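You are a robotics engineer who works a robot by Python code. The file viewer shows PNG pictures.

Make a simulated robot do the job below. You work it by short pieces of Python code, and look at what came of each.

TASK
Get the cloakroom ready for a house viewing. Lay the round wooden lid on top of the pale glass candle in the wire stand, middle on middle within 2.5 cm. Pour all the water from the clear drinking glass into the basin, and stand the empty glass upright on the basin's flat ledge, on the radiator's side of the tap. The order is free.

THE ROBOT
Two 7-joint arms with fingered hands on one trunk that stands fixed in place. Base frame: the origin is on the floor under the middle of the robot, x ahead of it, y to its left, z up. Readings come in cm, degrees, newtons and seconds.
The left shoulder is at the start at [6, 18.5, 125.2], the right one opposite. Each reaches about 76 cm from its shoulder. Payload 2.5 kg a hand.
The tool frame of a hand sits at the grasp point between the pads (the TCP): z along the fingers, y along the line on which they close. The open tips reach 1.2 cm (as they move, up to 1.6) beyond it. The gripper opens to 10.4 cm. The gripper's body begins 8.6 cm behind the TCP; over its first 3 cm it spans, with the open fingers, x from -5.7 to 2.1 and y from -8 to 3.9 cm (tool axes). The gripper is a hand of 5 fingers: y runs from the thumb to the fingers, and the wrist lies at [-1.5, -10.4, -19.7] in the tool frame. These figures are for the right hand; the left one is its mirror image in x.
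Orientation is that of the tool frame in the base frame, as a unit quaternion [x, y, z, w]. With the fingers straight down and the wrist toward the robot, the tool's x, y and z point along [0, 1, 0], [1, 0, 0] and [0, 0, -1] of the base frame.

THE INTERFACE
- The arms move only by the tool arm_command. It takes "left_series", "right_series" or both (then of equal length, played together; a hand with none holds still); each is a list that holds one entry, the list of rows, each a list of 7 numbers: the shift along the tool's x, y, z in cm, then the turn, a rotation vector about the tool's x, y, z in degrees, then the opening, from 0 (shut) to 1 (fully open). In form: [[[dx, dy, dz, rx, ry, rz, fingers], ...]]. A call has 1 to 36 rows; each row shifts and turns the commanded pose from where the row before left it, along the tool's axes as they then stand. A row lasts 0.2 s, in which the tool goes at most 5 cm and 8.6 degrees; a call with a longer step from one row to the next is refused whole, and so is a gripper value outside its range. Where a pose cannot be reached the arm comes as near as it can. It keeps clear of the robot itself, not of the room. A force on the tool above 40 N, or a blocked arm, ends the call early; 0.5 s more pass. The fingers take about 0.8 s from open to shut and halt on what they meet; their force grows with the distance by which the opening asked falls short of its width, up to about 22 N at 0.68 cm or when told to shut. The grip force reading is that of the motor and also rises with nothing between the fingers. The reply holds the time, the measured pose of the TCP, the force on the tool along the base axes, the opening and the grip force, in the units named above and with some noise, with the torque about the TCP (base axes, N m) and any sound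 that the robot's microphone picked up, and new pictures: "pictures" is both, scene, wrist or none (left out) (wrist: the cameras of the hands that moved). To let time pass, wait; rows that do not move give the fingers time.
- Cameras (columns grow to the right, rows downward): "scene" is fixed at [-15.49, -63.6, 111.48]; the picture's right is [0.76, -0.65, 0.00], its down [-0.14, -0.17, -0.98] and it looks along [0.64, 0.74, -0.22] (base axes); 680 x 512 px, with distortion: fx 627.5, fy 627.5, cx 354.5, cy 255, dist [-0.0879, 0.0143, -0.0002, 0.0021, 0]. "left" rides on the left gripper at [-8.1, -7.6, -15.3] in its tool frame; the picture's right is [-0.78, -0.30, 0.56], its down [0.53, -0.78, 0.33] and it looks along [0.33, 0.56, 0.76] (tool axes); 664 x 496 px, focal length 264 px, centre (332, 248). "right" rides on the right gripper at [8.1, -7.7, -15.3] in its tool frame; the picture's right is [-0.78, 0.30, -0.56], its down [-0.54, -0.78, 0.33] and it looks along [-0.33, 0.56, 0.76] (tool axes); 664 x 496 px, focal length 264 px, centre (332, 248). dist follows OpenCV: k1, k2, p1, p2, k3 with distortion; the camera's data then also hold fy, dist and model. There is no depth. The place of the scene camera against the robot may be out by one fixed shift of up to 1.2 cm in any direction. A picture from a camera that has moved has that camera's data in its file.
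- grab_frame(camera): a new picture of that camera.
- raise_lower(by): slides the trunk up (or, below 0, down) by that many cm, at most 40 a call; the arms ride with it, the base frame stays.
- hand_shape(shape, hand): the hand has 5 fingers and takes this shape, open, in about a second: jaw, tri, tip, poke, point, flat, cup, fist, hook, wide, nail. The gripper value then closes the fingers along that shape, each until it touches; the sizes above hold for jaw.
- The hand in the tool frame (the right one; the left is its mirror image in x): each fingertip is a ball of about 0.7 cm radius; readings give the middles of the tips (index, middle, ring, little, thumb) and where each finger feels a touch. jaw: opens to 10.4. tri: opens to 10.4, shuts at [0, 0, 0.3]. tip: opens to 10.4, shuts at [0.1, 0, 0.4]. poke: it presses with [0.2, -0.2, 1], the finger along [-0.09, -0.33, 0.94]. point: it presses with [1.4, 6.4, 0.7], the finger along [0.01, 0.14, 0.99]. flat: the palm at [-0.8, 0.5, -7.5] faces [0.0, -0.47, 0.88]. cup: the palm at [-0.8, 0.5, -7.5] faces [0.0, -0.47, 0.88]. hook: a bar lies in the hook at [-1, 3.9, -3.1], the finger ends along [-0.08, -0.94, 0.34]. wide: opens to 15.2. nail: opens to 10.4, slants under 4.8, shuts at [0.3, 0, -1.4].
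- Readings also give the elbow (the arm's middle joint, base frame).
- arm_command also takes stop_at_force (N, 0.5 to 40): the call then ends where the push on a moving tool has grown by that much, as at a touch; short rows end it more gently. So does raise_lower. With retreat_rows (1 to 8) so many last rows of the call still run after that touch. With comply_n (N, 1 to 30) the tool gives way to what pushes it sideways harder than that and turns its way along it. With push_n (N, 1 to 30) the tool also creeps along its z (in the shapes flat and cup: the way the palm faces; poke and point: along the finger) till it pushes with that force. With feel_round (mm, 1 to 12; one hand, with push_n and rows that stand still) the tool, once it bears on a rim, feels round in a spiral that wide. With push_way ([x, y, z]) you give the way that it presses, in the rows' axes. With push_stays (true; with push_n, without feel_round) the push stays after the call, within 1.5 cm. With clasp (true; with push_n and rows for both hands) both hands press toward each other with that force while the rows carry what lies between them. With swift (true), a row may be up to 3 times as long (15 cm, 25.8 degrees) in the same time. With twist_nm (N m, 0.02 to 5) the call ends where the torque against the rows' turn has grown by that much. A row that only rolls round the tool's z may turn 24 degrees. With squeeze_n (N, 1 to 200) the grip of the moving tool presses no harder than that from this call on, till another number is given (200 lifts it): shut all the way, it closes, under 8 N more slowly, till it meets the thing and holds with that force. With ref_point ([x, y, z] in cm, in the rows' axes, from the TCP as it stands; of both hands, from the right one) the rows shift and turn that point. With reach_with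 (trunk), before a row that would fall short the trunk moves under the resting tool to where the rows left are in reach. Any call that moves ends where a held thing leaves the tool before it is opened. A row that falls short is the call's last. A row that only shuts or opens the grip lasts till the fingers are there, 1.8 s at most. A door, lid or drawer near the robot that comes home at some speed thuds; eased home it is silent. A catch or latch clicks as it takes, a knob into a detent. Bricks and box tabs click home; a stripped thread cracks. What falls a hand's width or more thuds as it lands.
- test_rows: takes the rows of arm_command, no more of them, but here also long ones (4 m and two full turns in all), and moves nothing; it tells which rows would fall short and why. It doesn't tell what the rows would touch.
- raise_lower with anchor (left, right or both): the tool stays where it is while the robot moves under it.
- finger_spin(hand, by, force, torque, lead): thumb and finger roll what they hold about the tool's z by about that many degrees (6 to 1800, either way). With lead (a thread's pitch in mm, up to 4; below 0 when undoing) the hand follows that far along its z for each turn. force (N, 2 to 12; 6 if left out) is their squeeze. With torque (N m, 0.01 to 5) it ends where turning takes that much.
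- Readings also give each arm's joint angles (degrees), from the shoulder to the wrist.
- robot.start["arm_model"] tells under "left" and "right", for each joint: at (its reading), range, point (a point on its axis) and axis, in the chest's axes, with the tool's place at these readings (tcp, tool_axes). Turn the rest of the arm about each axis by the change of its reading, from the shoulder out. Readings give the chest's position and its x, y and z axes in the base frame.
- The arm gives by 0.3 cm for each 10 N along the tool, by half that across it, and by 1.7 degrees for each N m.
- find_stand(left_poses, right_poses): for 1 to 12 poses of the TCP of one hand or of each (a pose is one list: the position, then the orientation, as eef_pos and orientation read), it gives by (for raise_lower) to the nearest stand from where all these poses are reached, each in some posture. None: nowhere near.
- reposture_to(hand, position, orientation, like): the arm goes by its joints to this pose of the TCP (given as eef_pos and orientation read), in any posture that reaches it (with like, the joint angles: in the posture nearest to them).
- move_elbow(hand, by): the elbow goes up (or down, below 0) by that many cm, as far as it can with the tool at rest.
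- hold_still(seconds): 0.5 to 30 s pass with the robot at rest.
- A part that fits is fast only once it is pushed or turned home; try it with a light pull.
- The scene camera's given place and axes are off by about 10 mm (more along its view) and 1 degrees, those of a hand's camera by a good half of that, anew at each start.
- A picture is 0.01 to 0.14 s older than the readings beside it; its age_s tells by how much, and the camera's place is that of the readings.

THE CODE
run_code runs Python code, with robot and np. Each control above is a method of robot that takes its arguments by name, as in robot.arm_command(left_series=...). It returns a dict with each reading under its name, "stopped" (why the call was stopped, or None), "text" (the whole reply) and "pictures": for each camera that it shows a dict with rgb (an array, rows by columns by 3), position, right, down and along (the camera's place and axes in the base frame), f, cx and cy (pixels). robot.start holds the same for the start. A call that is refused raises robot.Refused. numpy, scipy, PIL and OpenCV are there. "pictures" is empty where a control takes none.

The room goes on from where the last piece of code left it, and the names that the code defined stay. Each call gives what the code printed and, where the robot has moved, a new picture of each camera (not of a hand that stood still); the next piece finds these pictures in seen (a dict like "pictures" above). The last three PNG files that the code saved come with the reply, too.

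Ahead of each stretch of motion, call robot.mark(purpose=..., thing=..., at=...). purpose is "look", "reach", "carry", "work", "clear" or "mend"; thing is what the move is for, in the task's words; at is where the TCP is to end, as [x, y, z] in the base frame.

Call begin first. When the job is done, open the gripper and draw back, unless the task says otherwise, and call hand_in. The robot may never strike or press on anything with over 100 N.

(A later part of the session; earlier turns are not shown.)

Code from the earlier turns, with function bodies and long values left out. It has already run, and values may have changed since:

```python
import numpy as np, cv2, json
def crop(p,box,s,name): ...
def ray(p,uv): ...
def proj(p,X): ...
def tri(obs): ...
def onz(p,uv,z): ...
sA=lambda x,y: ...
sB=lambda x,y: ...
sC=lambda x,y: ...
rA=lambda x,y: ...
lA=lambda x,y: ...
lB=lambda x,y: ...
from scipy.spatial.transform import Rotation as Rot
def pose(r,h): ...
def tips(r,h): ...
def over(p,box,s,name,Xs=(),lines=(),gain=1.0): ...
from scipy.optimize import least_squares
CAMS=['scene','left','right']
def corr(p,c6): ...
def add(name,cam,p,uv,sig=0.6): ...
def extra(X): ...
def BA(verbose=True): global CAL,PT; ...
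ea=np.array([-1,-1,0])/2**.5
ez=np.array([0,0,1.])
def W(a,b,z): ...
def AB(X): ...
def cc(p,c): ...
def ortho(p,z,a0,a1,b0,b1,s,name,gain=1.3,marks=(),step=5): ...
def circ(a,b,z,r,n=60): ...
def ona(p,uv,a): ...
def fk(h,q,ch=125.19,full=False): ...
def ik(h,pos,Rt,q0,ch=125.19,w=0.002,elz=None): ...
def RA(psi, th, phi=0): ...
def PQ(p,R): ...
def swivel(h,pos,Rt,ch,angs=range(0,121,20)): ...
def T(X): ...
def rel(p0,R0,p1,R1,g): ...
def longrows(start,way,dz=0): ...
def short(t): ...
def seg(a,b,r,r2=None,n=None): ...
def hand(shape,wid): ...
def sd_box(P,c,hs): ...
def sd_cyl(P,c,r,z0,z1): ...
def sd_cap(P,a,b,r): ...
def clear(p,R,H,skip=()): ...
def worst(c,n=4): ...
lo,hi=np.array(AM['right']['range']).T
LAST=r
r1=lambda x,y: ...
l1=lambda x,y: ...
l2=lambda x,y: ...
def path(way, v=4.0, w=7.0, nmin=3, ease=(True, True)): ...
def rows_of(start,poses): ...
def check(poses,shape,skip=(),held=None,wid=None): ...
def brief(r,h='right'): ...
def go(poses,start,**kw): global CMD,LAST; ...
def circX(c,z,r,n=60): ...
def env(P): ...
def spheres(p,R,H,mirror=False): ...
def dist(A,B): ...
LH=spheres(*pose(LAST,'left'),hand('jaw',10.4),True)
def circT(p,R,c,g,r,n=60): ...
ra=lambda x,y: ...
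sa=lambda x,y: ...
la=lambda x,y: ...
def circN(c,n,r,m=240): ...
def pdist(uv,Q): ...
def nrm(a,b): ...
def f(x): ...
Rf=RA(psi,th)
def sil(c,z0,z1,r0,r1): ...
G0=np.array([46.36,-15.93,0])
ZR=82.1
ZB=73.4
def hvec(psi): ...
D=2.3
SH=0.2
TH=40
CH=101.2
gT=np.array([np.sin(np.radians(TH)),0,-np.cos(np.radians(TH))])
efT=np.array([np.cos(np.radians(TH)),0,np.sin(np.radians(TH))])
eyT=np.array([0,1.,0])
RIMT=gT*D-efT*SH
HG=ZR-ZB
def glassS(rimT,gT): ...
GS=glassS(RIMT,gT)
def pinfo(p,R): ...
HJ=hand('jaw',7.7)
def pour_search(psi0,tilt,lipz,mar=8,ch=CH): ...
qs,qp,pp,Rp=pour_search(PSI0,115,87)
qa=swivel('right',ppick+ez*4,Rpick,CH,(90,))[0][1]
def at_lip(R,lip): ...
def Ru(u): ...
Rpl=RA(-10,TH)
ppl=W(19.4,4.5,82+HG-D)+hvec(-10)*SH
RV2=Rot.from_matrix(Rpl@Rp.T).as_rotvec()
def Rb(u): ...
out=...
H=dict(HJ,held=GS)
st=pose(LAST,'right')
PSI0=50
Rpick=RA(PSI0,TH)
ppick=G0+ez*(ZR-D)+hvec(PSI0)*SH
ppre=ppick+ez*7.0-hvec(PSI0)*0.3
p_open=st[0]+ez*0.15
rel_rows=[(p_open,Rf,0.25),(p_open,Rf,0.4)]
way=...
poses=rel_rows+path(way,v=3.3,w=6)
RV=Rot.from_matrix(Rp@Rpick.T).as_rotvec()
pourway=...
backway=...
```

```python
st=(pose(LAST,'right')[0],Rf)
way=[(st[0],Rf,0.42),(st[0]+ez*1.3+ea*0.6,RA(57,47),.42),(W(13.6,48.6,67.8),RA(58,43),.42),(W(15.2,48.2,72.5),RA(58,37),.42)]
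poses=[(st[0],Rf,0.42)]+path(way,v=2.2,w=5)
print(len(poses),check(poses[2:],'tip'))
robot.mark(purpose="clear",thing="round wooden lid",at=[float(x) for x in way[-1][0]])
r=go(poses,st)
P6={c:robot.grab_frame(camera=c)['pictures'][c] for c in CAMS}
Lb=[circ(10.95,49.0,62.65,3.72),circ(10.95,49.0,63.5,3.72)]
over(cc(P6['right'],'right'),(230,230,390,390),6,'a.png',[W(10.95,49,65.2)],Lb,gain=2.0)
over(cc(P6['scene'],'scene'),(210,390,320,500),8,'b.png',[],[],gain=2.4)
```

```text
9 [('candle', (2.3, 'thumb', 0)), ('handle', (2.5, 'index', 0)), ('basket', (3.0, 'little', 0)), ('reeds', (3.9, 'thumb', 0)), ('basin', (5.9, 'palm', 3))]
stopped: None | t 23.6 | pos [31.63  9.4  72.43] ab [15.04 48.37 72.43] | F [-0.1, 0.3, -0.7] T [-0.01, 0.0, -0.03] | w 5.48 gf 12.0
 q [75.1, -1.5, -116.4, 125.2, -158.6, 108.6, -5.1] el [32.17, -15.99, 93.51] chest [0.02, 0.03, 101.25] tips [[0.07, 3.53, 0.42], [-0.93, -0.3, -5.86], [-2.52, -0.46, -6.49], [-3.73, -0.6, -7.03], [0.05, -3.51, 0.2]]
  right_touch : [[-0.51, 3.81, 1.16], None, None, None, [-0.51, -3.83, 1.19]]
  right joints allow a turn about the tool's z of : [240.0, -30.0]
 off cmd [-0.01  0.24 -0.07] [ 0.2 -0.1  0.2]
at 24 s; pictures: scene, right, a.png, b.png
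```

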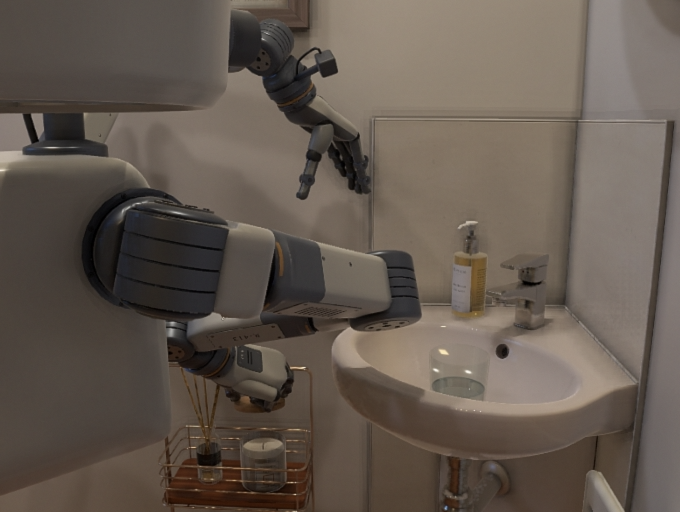

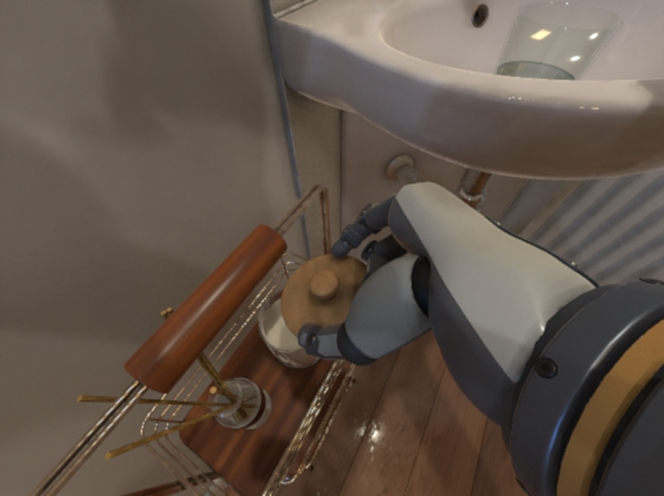

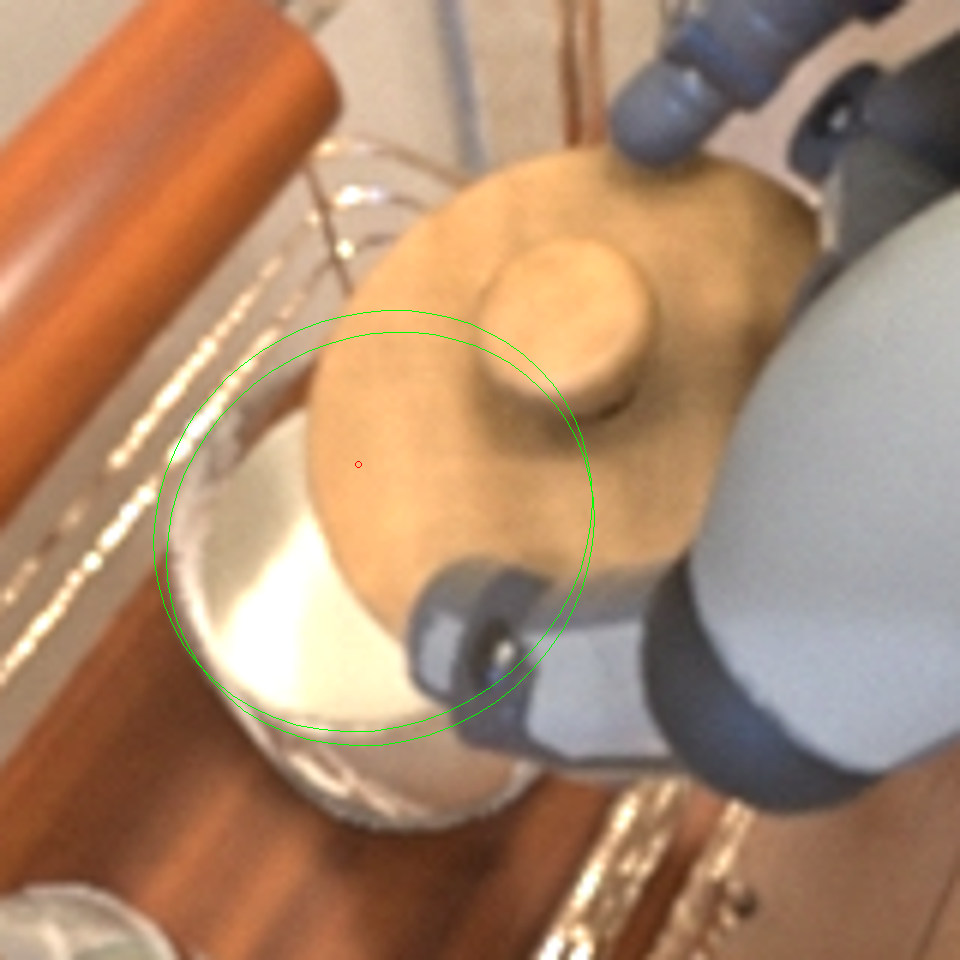

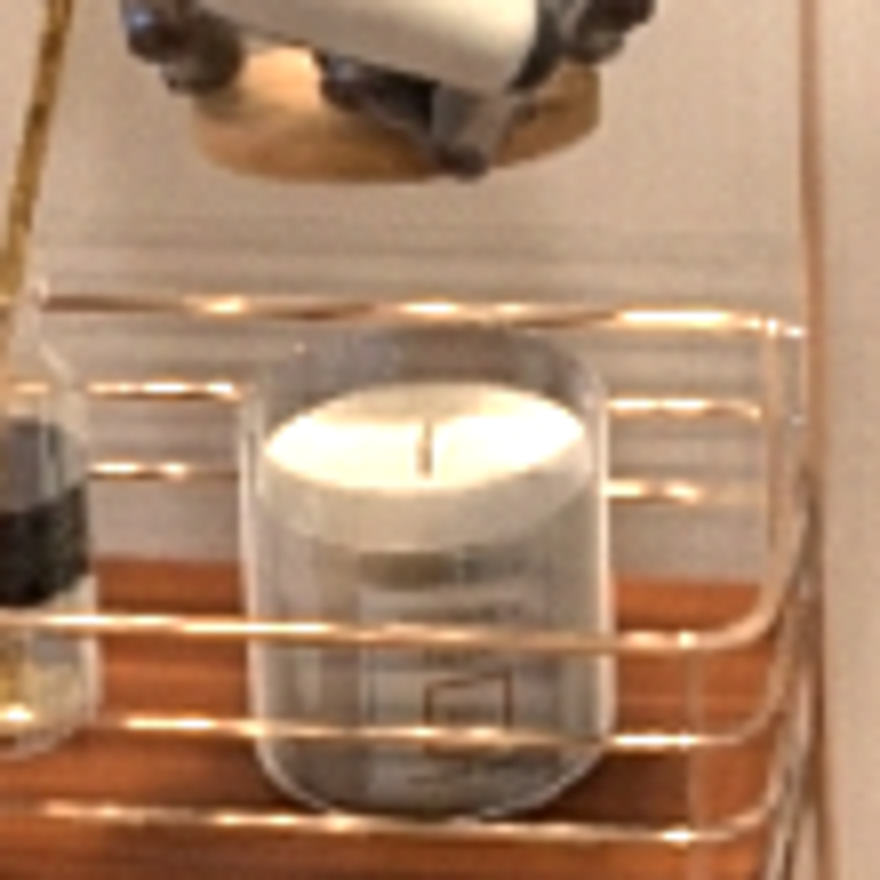

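```python
over(cc(P6['right'],'right'),(270,235,390,365),8,'a.png',gain=1.7)
over(cc(P6['scene'],'scene'),(220,370,300,425),12,'b.png',gain=2.6)
over(cc(P6['left'],'left'),(430,390,540,490),9,'c.png',gain=1.7)
print(LAST['text'])
```

```text
clock: 23.6
left_eef_pos: [43.97, 6.41, 102.12]
left_orientation: [0.707, 0.707, 0.0, -0.001]
left_force: [-0.1, -0.1, -0.5]
left_torque: [-0.01, 0.01, -0.01]
left_gripper_width: 10.36
left_grip_force: 0.1
left_shape: jaw
left_fingertips: [[-0.6, 5.81, 0.33], [1.11, 5.89, 0.39], [2.83, 5.97, -0.05], [4.32, 5.66, -1.86], [0.05, -5.85, 0.25]]
left_joint angles: [142.8, 30.9, -110.2, 103.3, 100.8, -75.6, 68.6]
left_elbow: [21.09, 30.81, 119.97]
right_eef_pos: [31.63, 9.4, 72.43]
right_orientation: [0.828, 0.461, 0.279, -0.155]
right_force: [-0.1, 0.3, -0.7]
right_torque: [-0.01, 0.0, -0.03]
right_gripper_width: 5.48
right_grip_force: 12.0
right_shape: tip
right_fingertips: [[0.07, 3.53, 0.42], [-0.93, -0.3, -5.86], [-2.52, -0.46, -6.49], [-3.73, -0.6, -7.03], [0.05, -3.51, 0.2]]
right_touch: [[-0.51, 3.81, 1.16], -, -, -, [-0.51, -3.83, 1.19]]
right_joint angles: [75.1, -1.5, -116.4, 125.2, -158.6, 108.6, -5.1]
right_elbow: [32.17, -15.99, 93.51]
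right joints allow a turn about the tool's z of: [240.0, -30.0]
trunk travel left (down, up): [-40.7, 53.3]
chest position: [0.02, 0.03, 101.25]
chest axes: [[1.0, 0.0, 0.0], [0.0, 1.0, 0.0], [0.0, 0.0, 1.0]]
at 24 s; pictures: a.png, b.png, c.png
```

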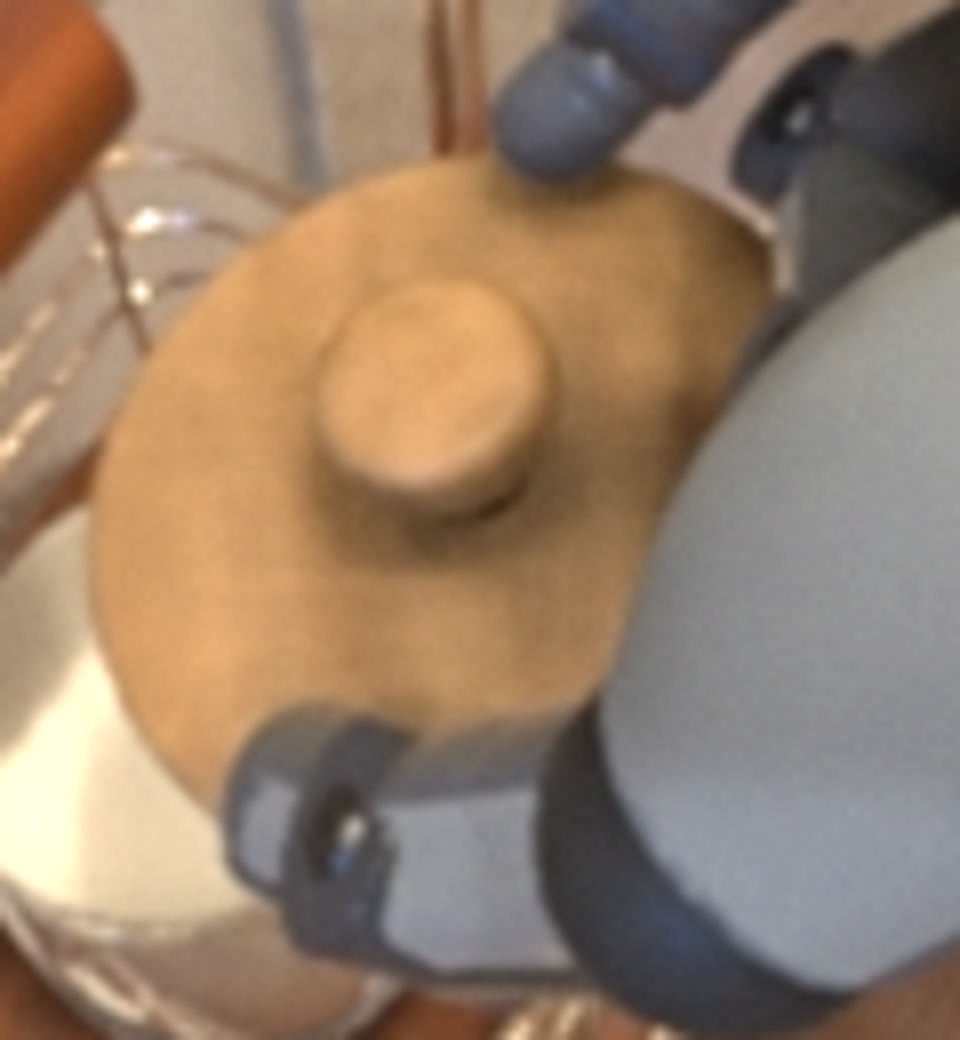

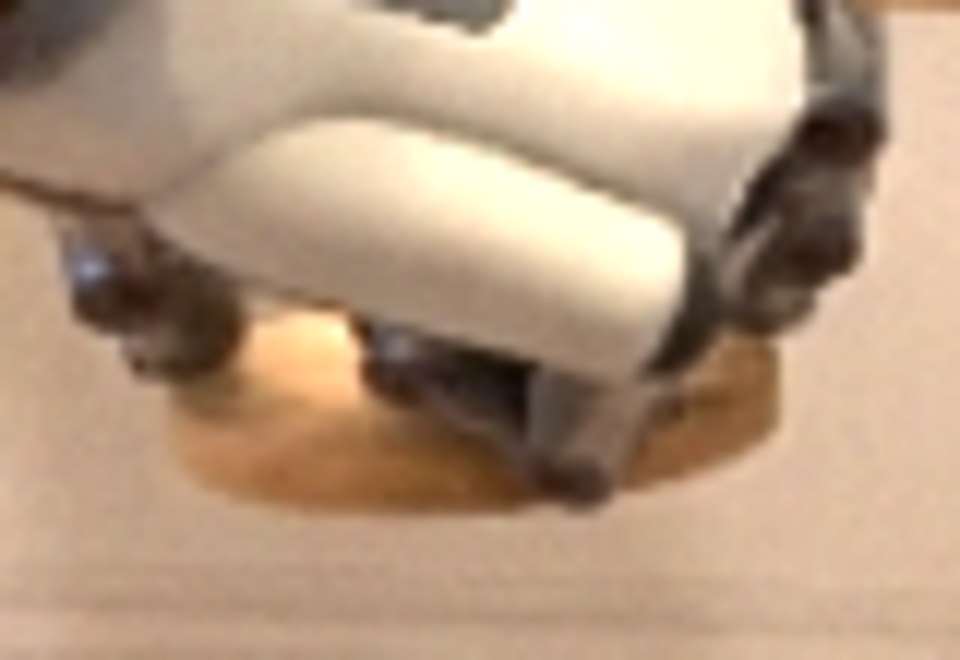

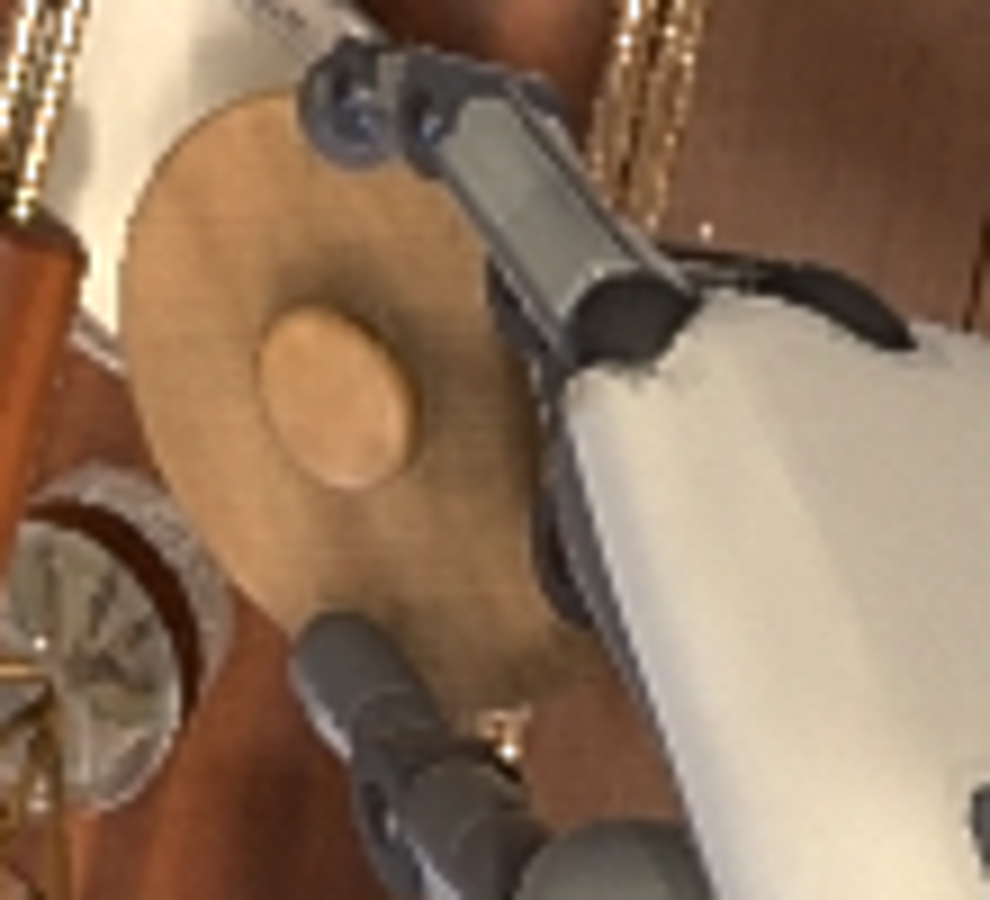

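```python
ra=lambda x,y:(270+x/8,235+y/8); sa=lambda x,y:(220+x/12,370+y/12); la=lambda x,y:(430+x/9,390+y/9)
pr6,ps6,pl6=cc(P6['right'],'right'),cc(P6['scene'],'scene'),cc(P6['left'],'left')
top=[(pr6,ra(*x)) for x in [(470,156),(380,175),(290,218),(200,290),(130,385),(92,490),(92,590),(120,700),(170,775),(215,818),(630,168),(720,200),(770,240)]]
top+=[(pl6,la(*x)) for x in [(285,90),(210,115),(150,180),(122,270),(130,390),(170,500),(230,585),(290,640),(540,700),(595,675)]]
top+=[(ps6,sa(*x)) for x in [(167,410),(780,350)]]
bot=[(ps6,sa(*x)) for x in [(180,472),(260,505),(400,516),(500,512),(660,482),(740,455),(780,415)]]
kn=[(pr6,ra(430,385)),(pl6,la(336,397))]
p,R=pose(LAST,'right')
s=least_squares(f,np.r_[p-ez*1.0,0.05,0.1],loss='soft_l1'); c=s.x[:3]; n=nrm(*s.x[3:5])
print(c,AB(c),n,np.degrees(np.arccos(n[2])),np.round(s.fun,1))
LT=R.T@(c-n*0.85-p); GN=R.T@n; print('tool',LT,GN,'theta',np.degrees(np.arctan2(GN[0],-GN[2])),'phi',np.degrees(np.arcsin(GN[1])))
lidS=np.hstack([circN(LT+GN*0.42,GN,3.3,24),np.full((24,1),0.42)])
```

```text
[31.47737131  9.26851385 71.46953736] [15.24106077 48.38812493 71.46953736] [0.10728305 0.16748298 0.9800203 ] 11.472493385692854 [ 0.2  0.1  0.1  0.   0.   0.2  0.9  0.5  0.1  0.3  0.7  0.1  0.5  0.9
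  0.8  0.4  0.2  0.3  0.7  0.6  0.4  0.3  0.2  0.7  0.7  0.3  0.4  0.4
  0.4  0.7  0.5  0.5 -0.8 -1.1 -0.7  0.7]
tool [-1.37257122 -0.06394202  1.20953283] [ 0.75122107  0.0034842  -0.66004148] theta 48.69665769772861 phi 0.19963019825935052
at 24 s; pictures: none, as the robot has not moved
```

```python
st=pose(LAST,'right')
Rf=RA(57,48.5); pf=W(10.95,49.0,62.4)-Rf@LT
way=[(st[0],st[1],.42),(W(13.8,48.6,68.2),RA(58,43),.42),(pf+ez*1.9+ea*0.5,RA(57,47.5),.42),(pf+ez*0.8,Rf,.42),(pf-ez*0.3,Rf,.42)]
poses=path(way,v=0.9,w=2.5)
print(len(poses),pf,check(poses,'tip',held=lidS,wid=5.6),worst(clear(pf,Rf,hand('tip',8.4))))
tt=short(robot.test_rows(right_series=[rows_of(st,poses)])); print(tt)
if tt=='ok':
    robot.mark(purpose="mend",thing="round wooden lid",at=[float(x) for x in pf])
    r=go(poses,st,stop_at_force=3)
    P7={c:robot.grab_frame(camera=c)['pictures'][c] for c in CAMS}
    Lb=[circ(10.95,49.0,62.4,3.72),circ(10.95,49.0,63.25,3.72)]
    over(cc(P7['right'],'right'),(250,240,390,390),6,'a.png',[W(10.95,49,64.95)],Lb,gain=2.0)
    over(cc(P7['left'],'left'),(410,365,510,460),9,'c.png',[],Lb,gain=1.7)
```

```text
14 [34.1345391  12.70361252 64.22945576] [('candle', (-0.5, 'held', 13)), ('basket', (0.9, 'little', 13)), ('handle', (1.8, 'index', 10)), ('reeds', (2.8, 'thumb', 12)), ('basin', (6.0, 'palm', 0))] [('candle', (1.0, 'thumb')), ('basket', (1.2, 'little')), ('handle', (1.5, 'index')), ('reeds', (1.6, 'thumb'))]
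ok
stopped: stopped in row 14 (right hand): the force on the tool changed by as much as was asked; the commanded pose now lies on the row's line, as far along as the tool got | t 28.6 | pos [34.07 12.48 64.18] ab [11.14 48.83 64.18] | F [-0.2, -0.9, 1.2] T [0.0, 0.02, -0.01] | w 5.47 gf 11.7
 q [75.1, -16.6, -139.9, 103.4, -163.9, 93.6, 21.8] el [30.31, -9.49, 93.25] chest [0.01, 0.01, 101.11] tips [[0.07, 3.53, 0.42], [-0.93, -0.3, -5.86], [-2.52, -0.46, -6.49], [-3.73, -0.6, -7.03], [0.05, -3.51, 0.2]]
  right_touch : [[-0.37, 3.77, 1.08], None, None, None, [-0.59, -3.86, 1.17]]
  right joints allow a turn about the tool's z of : [310.0, 0.0]
  stopped in row 14 (right hand) : the force on the tool changed by as much as was asked; the commanded pose now lies on the row's line, as far along as the tool got
 off cmd [-0.06 -0.22  0.25] [-0.3  0.2 -0.1]
at 29 s; pictures: scene, right, a.png, c.png
```

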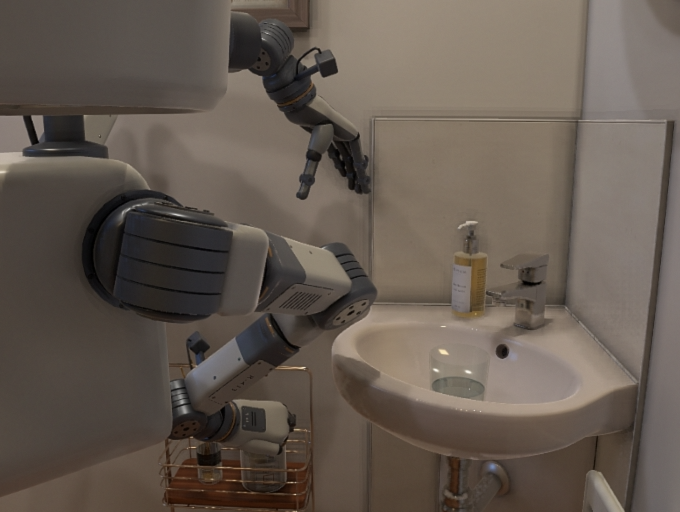

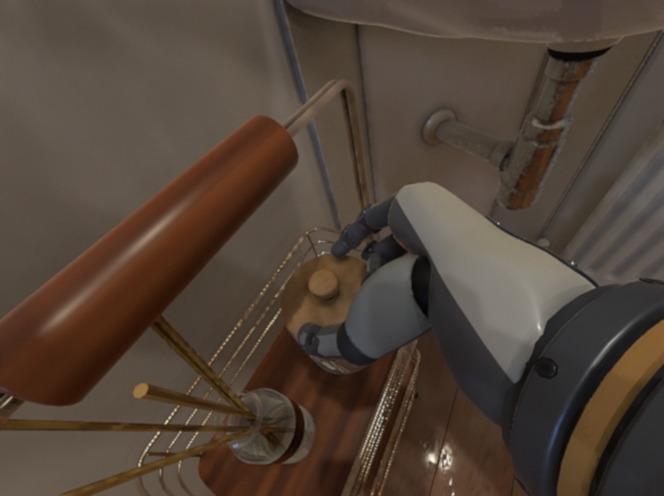

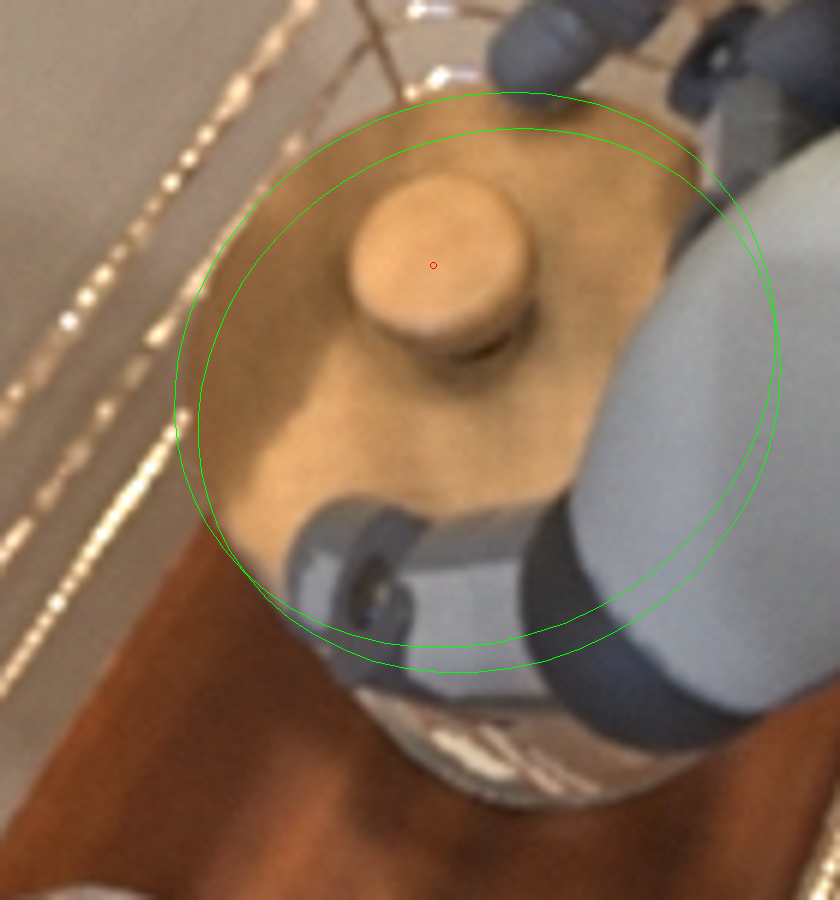

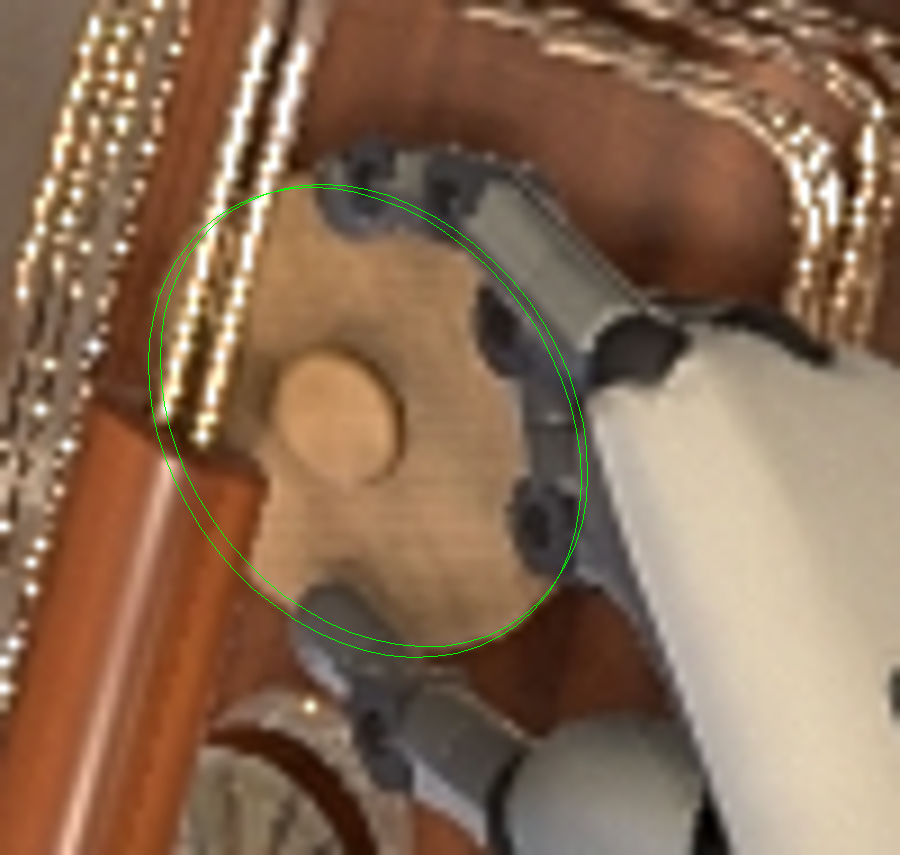

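```python
st=(pose(LAST,'right')[0],Rf)
robot.mark(purpose="clear",thing="round wooden lid",at=[float(x) for x in W(15.2,48.2,72.5)])
r=go([(st[0],Rf,0.8)],st,pictures='both')
```

```text
stopped: None | t 29.7 | pos [34.07 12.49 64.19] ab [11.13 48.83 64.19] | F [0.8, -0.4, 0.0] T [0.0, -0.01, -0.02] | w 8.19 gf 0.0
 q [74.9, -16.6, -140.2, 103.3, -164.5, 93.8, 22.2] el [30.21, -9.5, 92.83] chest [0.01, 0.01, 101.11] tips [[0.0, 4.71, 0.43], [-0.93, -0.34, -4.71], [-2.47, -0.66, -5.63], [-3.6, -0.78, -6.16], [0.01, -5.0, 0.27]]
  left_mean force : [-0.01, 0.3, 0.02]
  right_mean force : [0.08, -0.19, 0.61]
  right joints allow a turn about the tool's z of : [310.0, 0.0]
 off cmd [0.   0.01 0.01] [ 0.1 -0.1 -0.1]
at 30 s; pictures: scene, right
```

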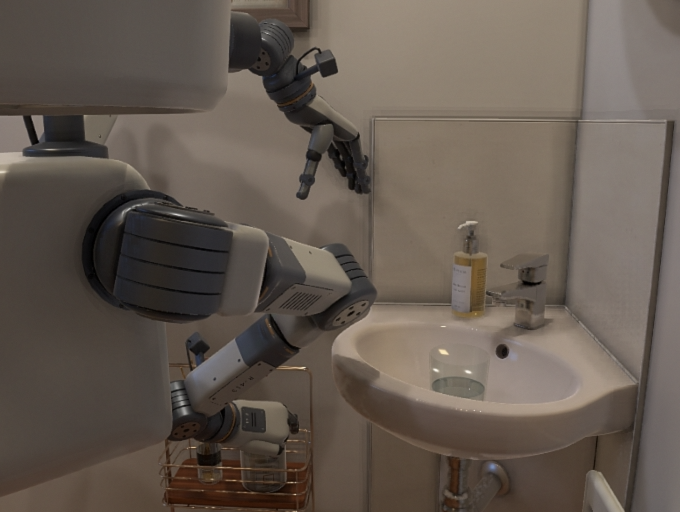

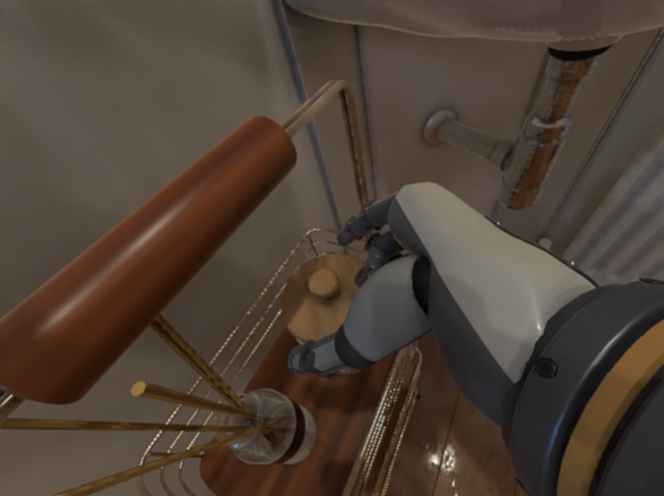

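```python
st=(pose(LAST,'right')[0],Rf)
way=[(st[0],Rf,0.8),(st[0]+ez*1.3+ea*0.7,RA(57,47),.8),(W(14.0,48.7,67.8),RA(57,43),.8),(W(15.6,48.4,72.5),RA(56,37),.8)]
poses=path(way,v=2.2,w=5)
cl=check(poses,'tip'); print(len(poses),cl)
tt=short(robot.test_rows(right_series=[rows_of(st,poses)])); print(tt)
if tt=='ok' and cl[0][1][0]>0.9:
    robot.mark(purpose="clear",thing="round wooden lid",at=[float(x) for x in way[-1][0]])
    r=go(poses,st)
    P8={c:robot.grab_frame(camera=c)['pictures'][c] for c in CAMS}
    Lb=[circ(10.95,49.0,62.4,3.72),circ(10.95,49.0,63.25,3.72)]
    over(cc(P8['right'],'right'),(230,230,390,390),6,'a.png',[W(10.95,49,64.95)],Lb,gain=2.0)
    over(cc(P8['scene'],'scene'),(210,390,320,500),8,'b.png',[],[],gain=2.4)
```

```text
8 [('candle', (1.4, 'thumb', 0)), ('handle', (1.5, 'index', 0)), ('basket', (1.8, 'little', 0)), ('reeds', (1.9, 'thumb', 0)), ('basin', (5.8, 'index', 5))]
ok
stopped: None | t 31.8 | pos [31.27  9.23 72.43] ab [15.41 48.51 72.43] | F [-0.7, 1.2, -0.3] T [0.07, -0.03, -0.01] | w 8.19 gf 0.1
 q [72.0, -2.0, -114.8, 124.6, -159.5, 112.4, -5.8] el [31.22, -15.86, 91.92] chest [0.01, 0.01, 101.15] tips [[0.0, 4.71, 0.43], [-0.93, -0.34, -4.71], [-2.43, -0.64, -5.48], [-3.6, -0.78, -6.16], [0.01, -5.0, 0.27]]
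  right joints allow a turn about the tool's z of : [240.0, -40.0]
 off cmd [ 0.05  0.21 -0.07] [-0.2 -0.2 -0.1]
at 32 s; pictures: scene, right, a.png, b.png
```

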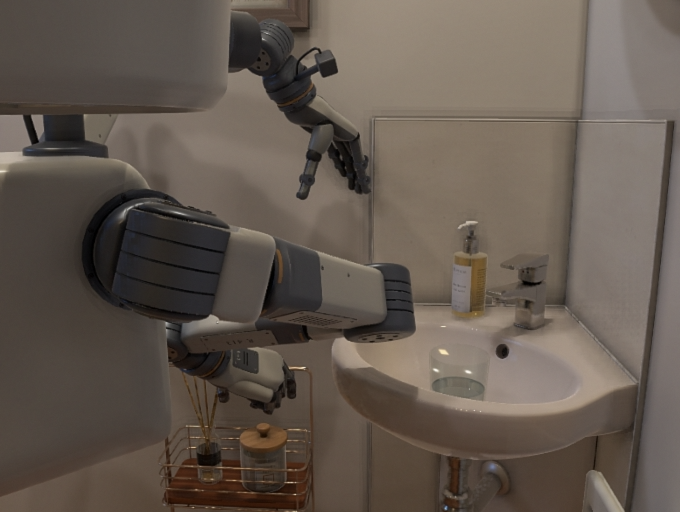

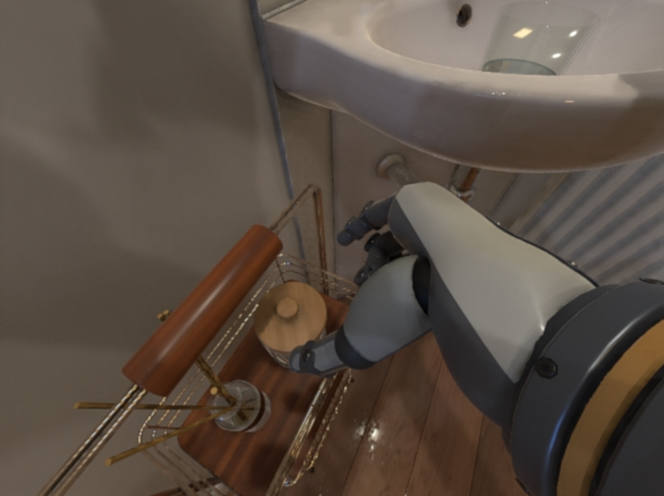

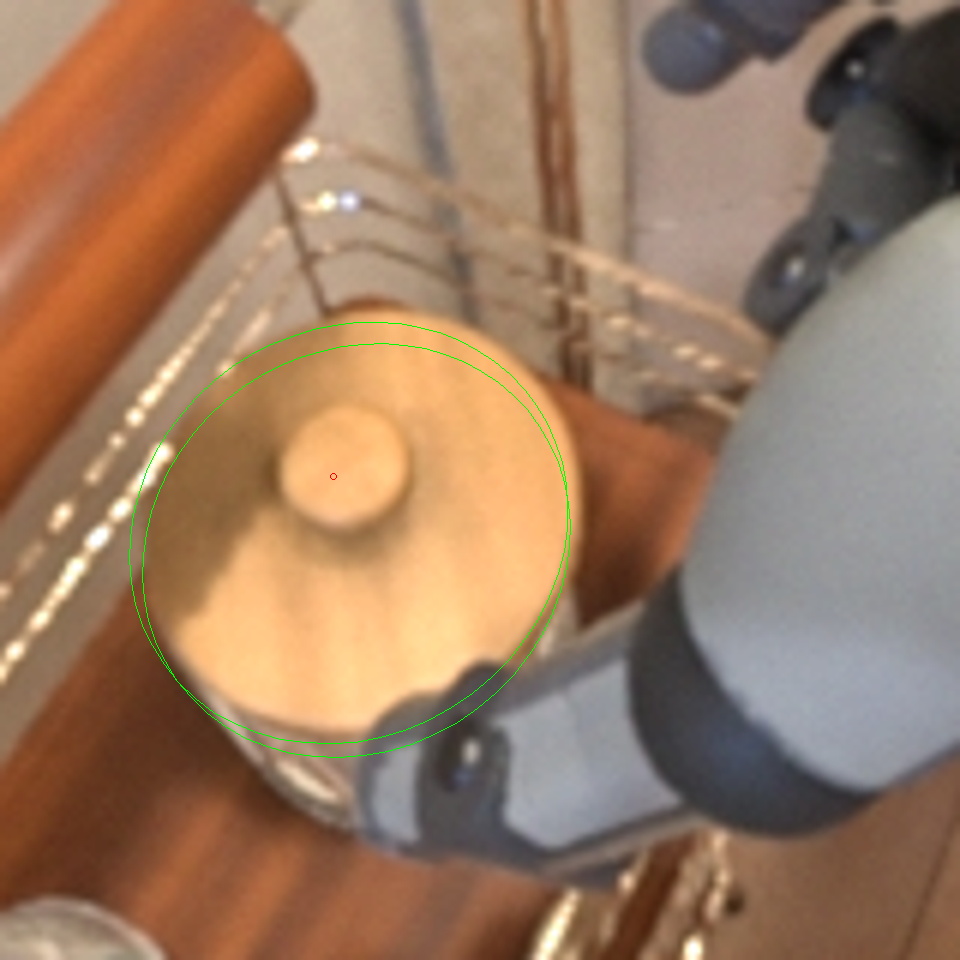

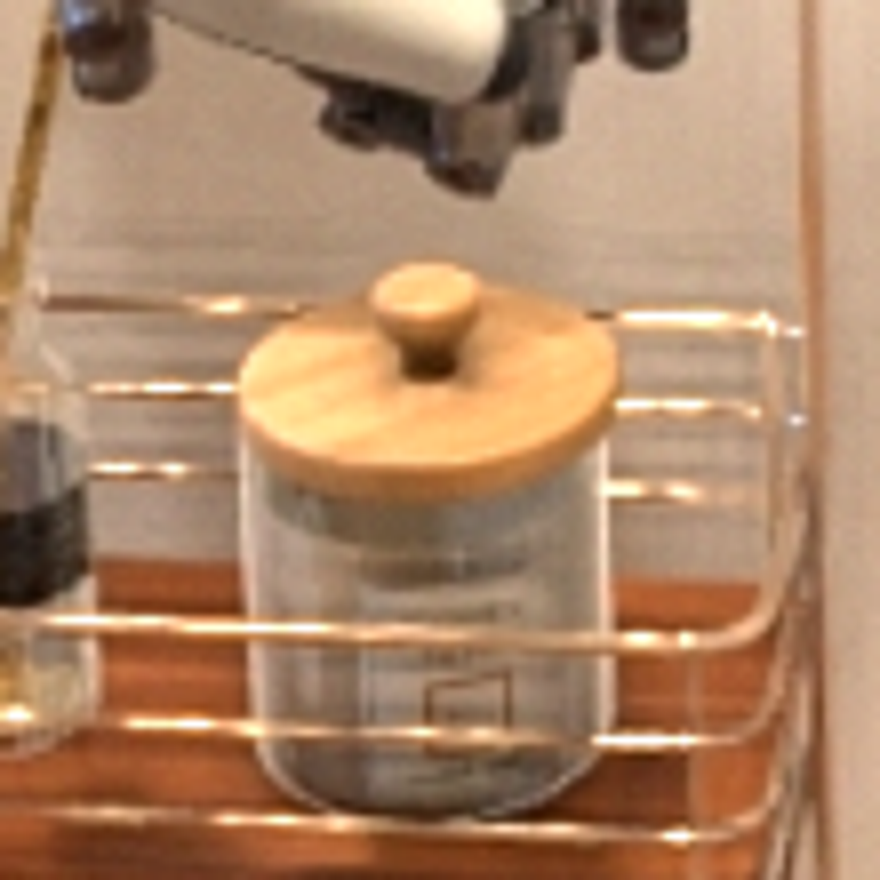

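```python
st=pose(LAST,'right')
way=[(st[0],st[1],.8),(W(15.9,47.4,78.5),RA(53,34),.8),(W(16.2,42.5,85.6),RA(45,36),.8),(W(18.6,30.5,87.8),RA(39,40),.8),(ppre,Rpick,0.8)]
poses=[(p,R,0.8) for p,R,g in path(way,v=3.3,w=6)]
poses=[(p,R,0.8 if i<len(poses)-4 else 1.0) for i,(p,R,g) in enumerate(poses)]
cl=check(poses,'tip'); dl=min(dist(spheres(p,R,hand('tip',g*10.4)),LH) for p,R,g in poses); print(len(poses),cl,dl)
tt=short(robot.test_rows(right_series=[rows_of(st,poses+[(ppick,Rpick,1)]+pourway+backway)])); print(tt)
print(worst(clear(ppre,Rpick,hand('jaw',10.4))))
if tt=='ok' and cl[0][1][0]>1.8 and dl>2.5:
    robot.mark(purpose="reach",thing="clear drinking glass",at=[float(x) for x in ppick])
    r=go(poses,st)
    r=robot.hand_shape(shape='jaw',hand='right'); LAST=r; brief(r)
    P9={c:robot.grab_frame(camera=c)['pictures'][c] for c in CAMS}
    Lb=sil(G0,ZB,ZR,3.5,4.0)
    over(cc(P9['right'],'right'),(200,190,440,430),4,'a.png',tips(LAST,'right'),Lb,gain=1.5)
    over(cc(P9['left'],'left'),(464,40,664,290),4,'b.png',tips(LAST,'right'),Lb,gain=1.3)
```

```text
15 [('basin', (2.6, 'index', 4)), ('handle', (2.7, 'index', 0)), ('reeds', (3.8, 'thumb', 0)), ('glass', (3.8, 'index', 12)), ('tap', (3.9, 'index', 12))] 3.7256151229240952
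ok
[('glass', (2.9, 'ring')), ('tap', (3.6, 'index')), ('basin', (7.0, 'thumb')), ('lever', (7.6, 'index'))]
stopped: None | t 35.3 | pos [ 46.32 -16.    86.8 ] ab [22.61 20.03 86.8 ] | F [0.5, 0.2, -0.3] T [-0.01, 0.0, 0.02] | w 9.68 gf 0.1
 q [119.1, 66.2, -122.8, 136.2, -139.7, 63.7, -40.3] el [17.24, -42.57, 106.24] chest [0.04, -0.08, 101.33] tips [[0.01, 5.64, 0.21], [-0.93, -0.34, -4.71], [-2.43, -0.64, -5.48], [-3.6, -0.78, -6.16], [0.01, -6.0, 0.23]]
  right joints allow a turn about the tool's z of : [360.0, -70.0]
 off cmd [0.02 0.01 0.  ] [ 0.1  0.1 -0.3]
stopped: None | t 36.2 | pos [ 46.31 -15.97  86.8 ] ab [22.6  20.05 86.8 ] | F [-0.7, 0.0, 0.2] T [-0.01, -0.01, -0.02] | w 9.6 gf 0.1
 q [119.1, 66.1, -122.8, 136.3, -139.8, 63.7, -40.2] el [17.24, -42.57, 106.24] chest [0.04, -0.08, 101.33] tips [[0.58, 5.6, 0.35], [-1.13, 5.4, 0.38], [-2.77, 5.01, 0.17], [-4.39, 4.95, -1.5], [0.01, -6.0, 0.23]]
 off cmd [0.01 0.04 0.  ] [ 0.1  0.1 -0.3]
at 36 s; pictures: scene, right, a.png, b.png
```

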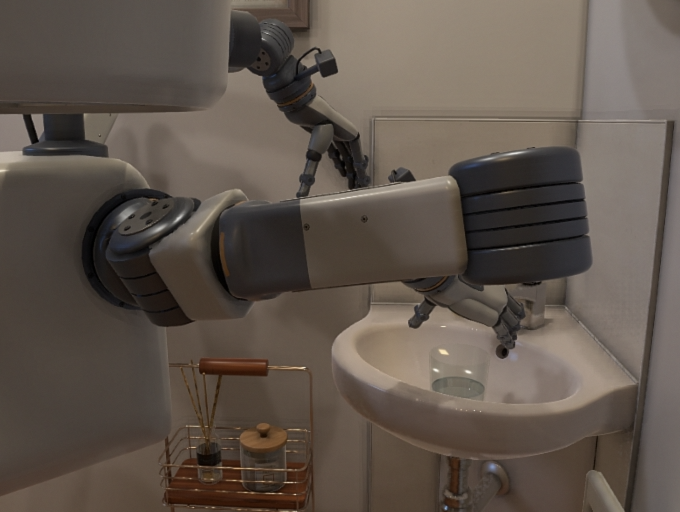

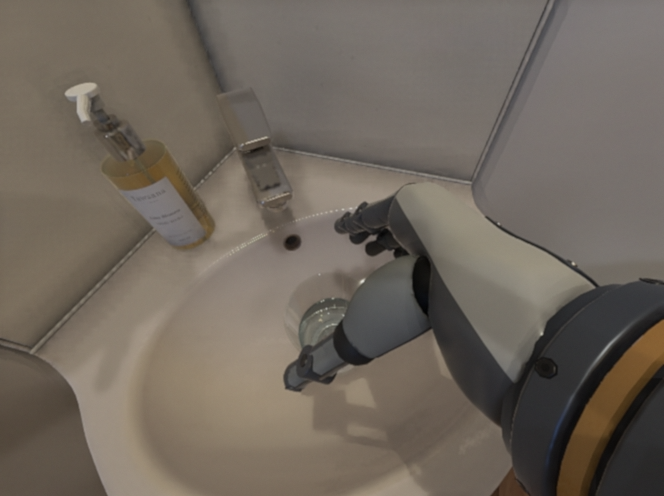

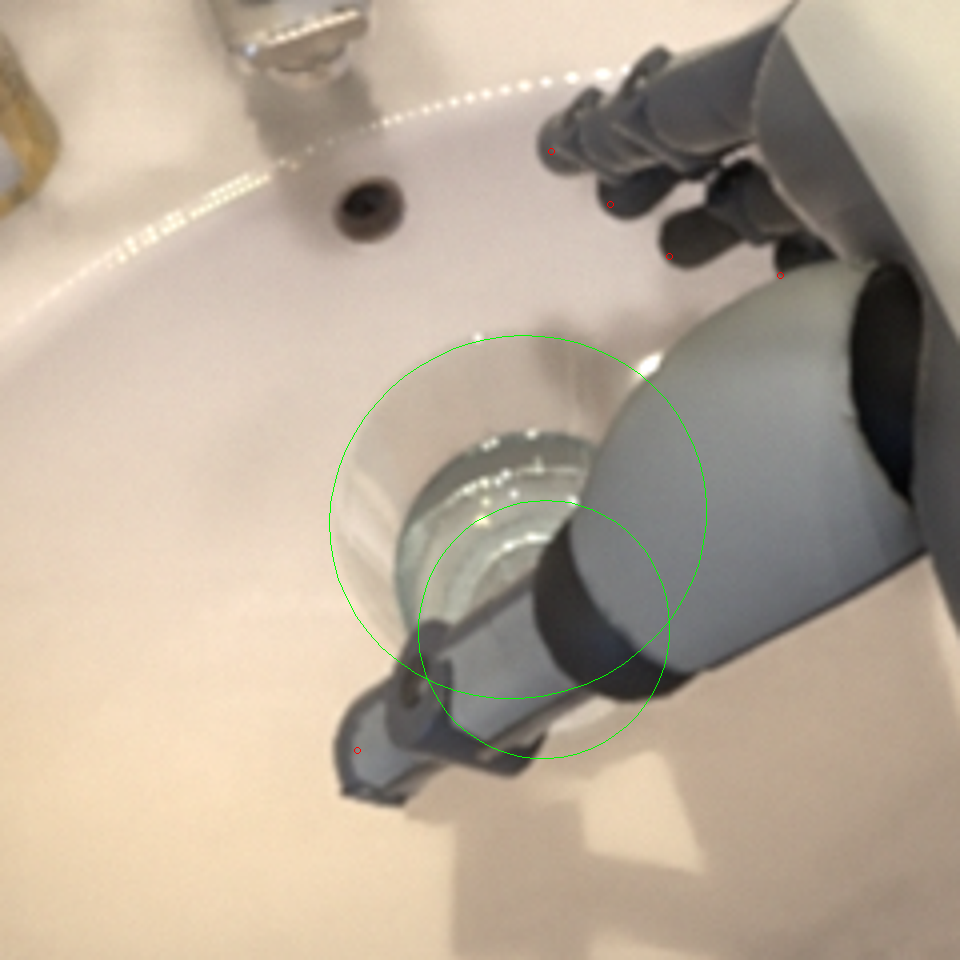

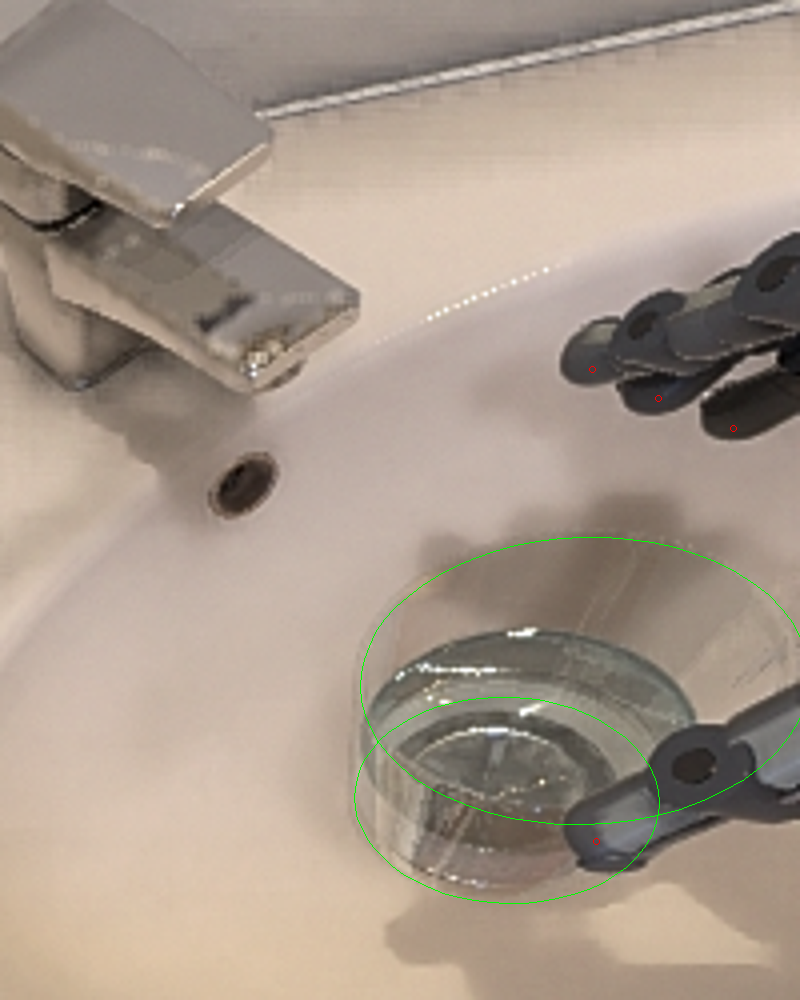

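```python
st=pose(LAST,'right')
poses=[(p,R,1.0) for p,R,g in path([(st[0],st[1],1),(ppick+ez*3,Rpick,1),(ppick,Rpick,1)],v=1.8)]
print(len(poses),check(poses,'jaw',wid=9.8))
poses+=[(ppick,Rpick,0.0)]
robot.mark(purpose="reach",thing="clear drinking glass",at=[float(x) for x in ppick])
r=go(poses,st,squeeze_n=20)
P10={c:robot.grab_frame(camera=c)['pictures'][c] for c in CAMS}
Lb=sil(G0,ZB,ZR,3.5,4.0)
over(cc(P10['right'],'right'),(200,190,440,430),4,'a.png',tips(LAST,'right'),Lb,gain=1.5)
over(cc(P10['left'],'left'),(484,100,664,290),5,'b.png',tips(LAST,'right'),Lb,gain=1.3)
over(cc(P10['scene'],'scene'),(380,290,540,420),6,'c.png',tips(LAST,'right'),Lb,gain=1.8)
```

```text
7 [('glass', (0.4, 'index', 5)), ('basin', (2.7, 'palm', 6)), ('tap', (3.7, 'index', 0)), ('lever', (8.0, 'index', 0)), ('radiator', (11.1, 'little', 6))]
stopped: None | t 39.0 | pos [ 46.46 -15.9   79.81] ab [22.44 20.   79.81] | F [-0.4, -0.7, 0.3] T [0.01, 0.04, 0.02] | w 9.07 gf 0.0
 q [102.9, 63.8, -123.4, 133.0, -157.7, 61.4, -31.7] el [19.12, -41.81, 103.16] chest [0.01, -0.02, 101.1] tips [[0.55, 5.54, 0.34], [-1.06, 4.69, 0.42], [-2.71, 4.78, 0.07], [-4.37, 5.34, -1.72], [-0.01, -5.21, 0.25]]
  right joints allow a turn about the tool's z of : [280.0, 0.0]
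 off cmd [-0.03 -0.12  0.01] [0.4 0.3 0.3]
at 39 s; pictures: scene, right, a.png, b.png, c.png
```

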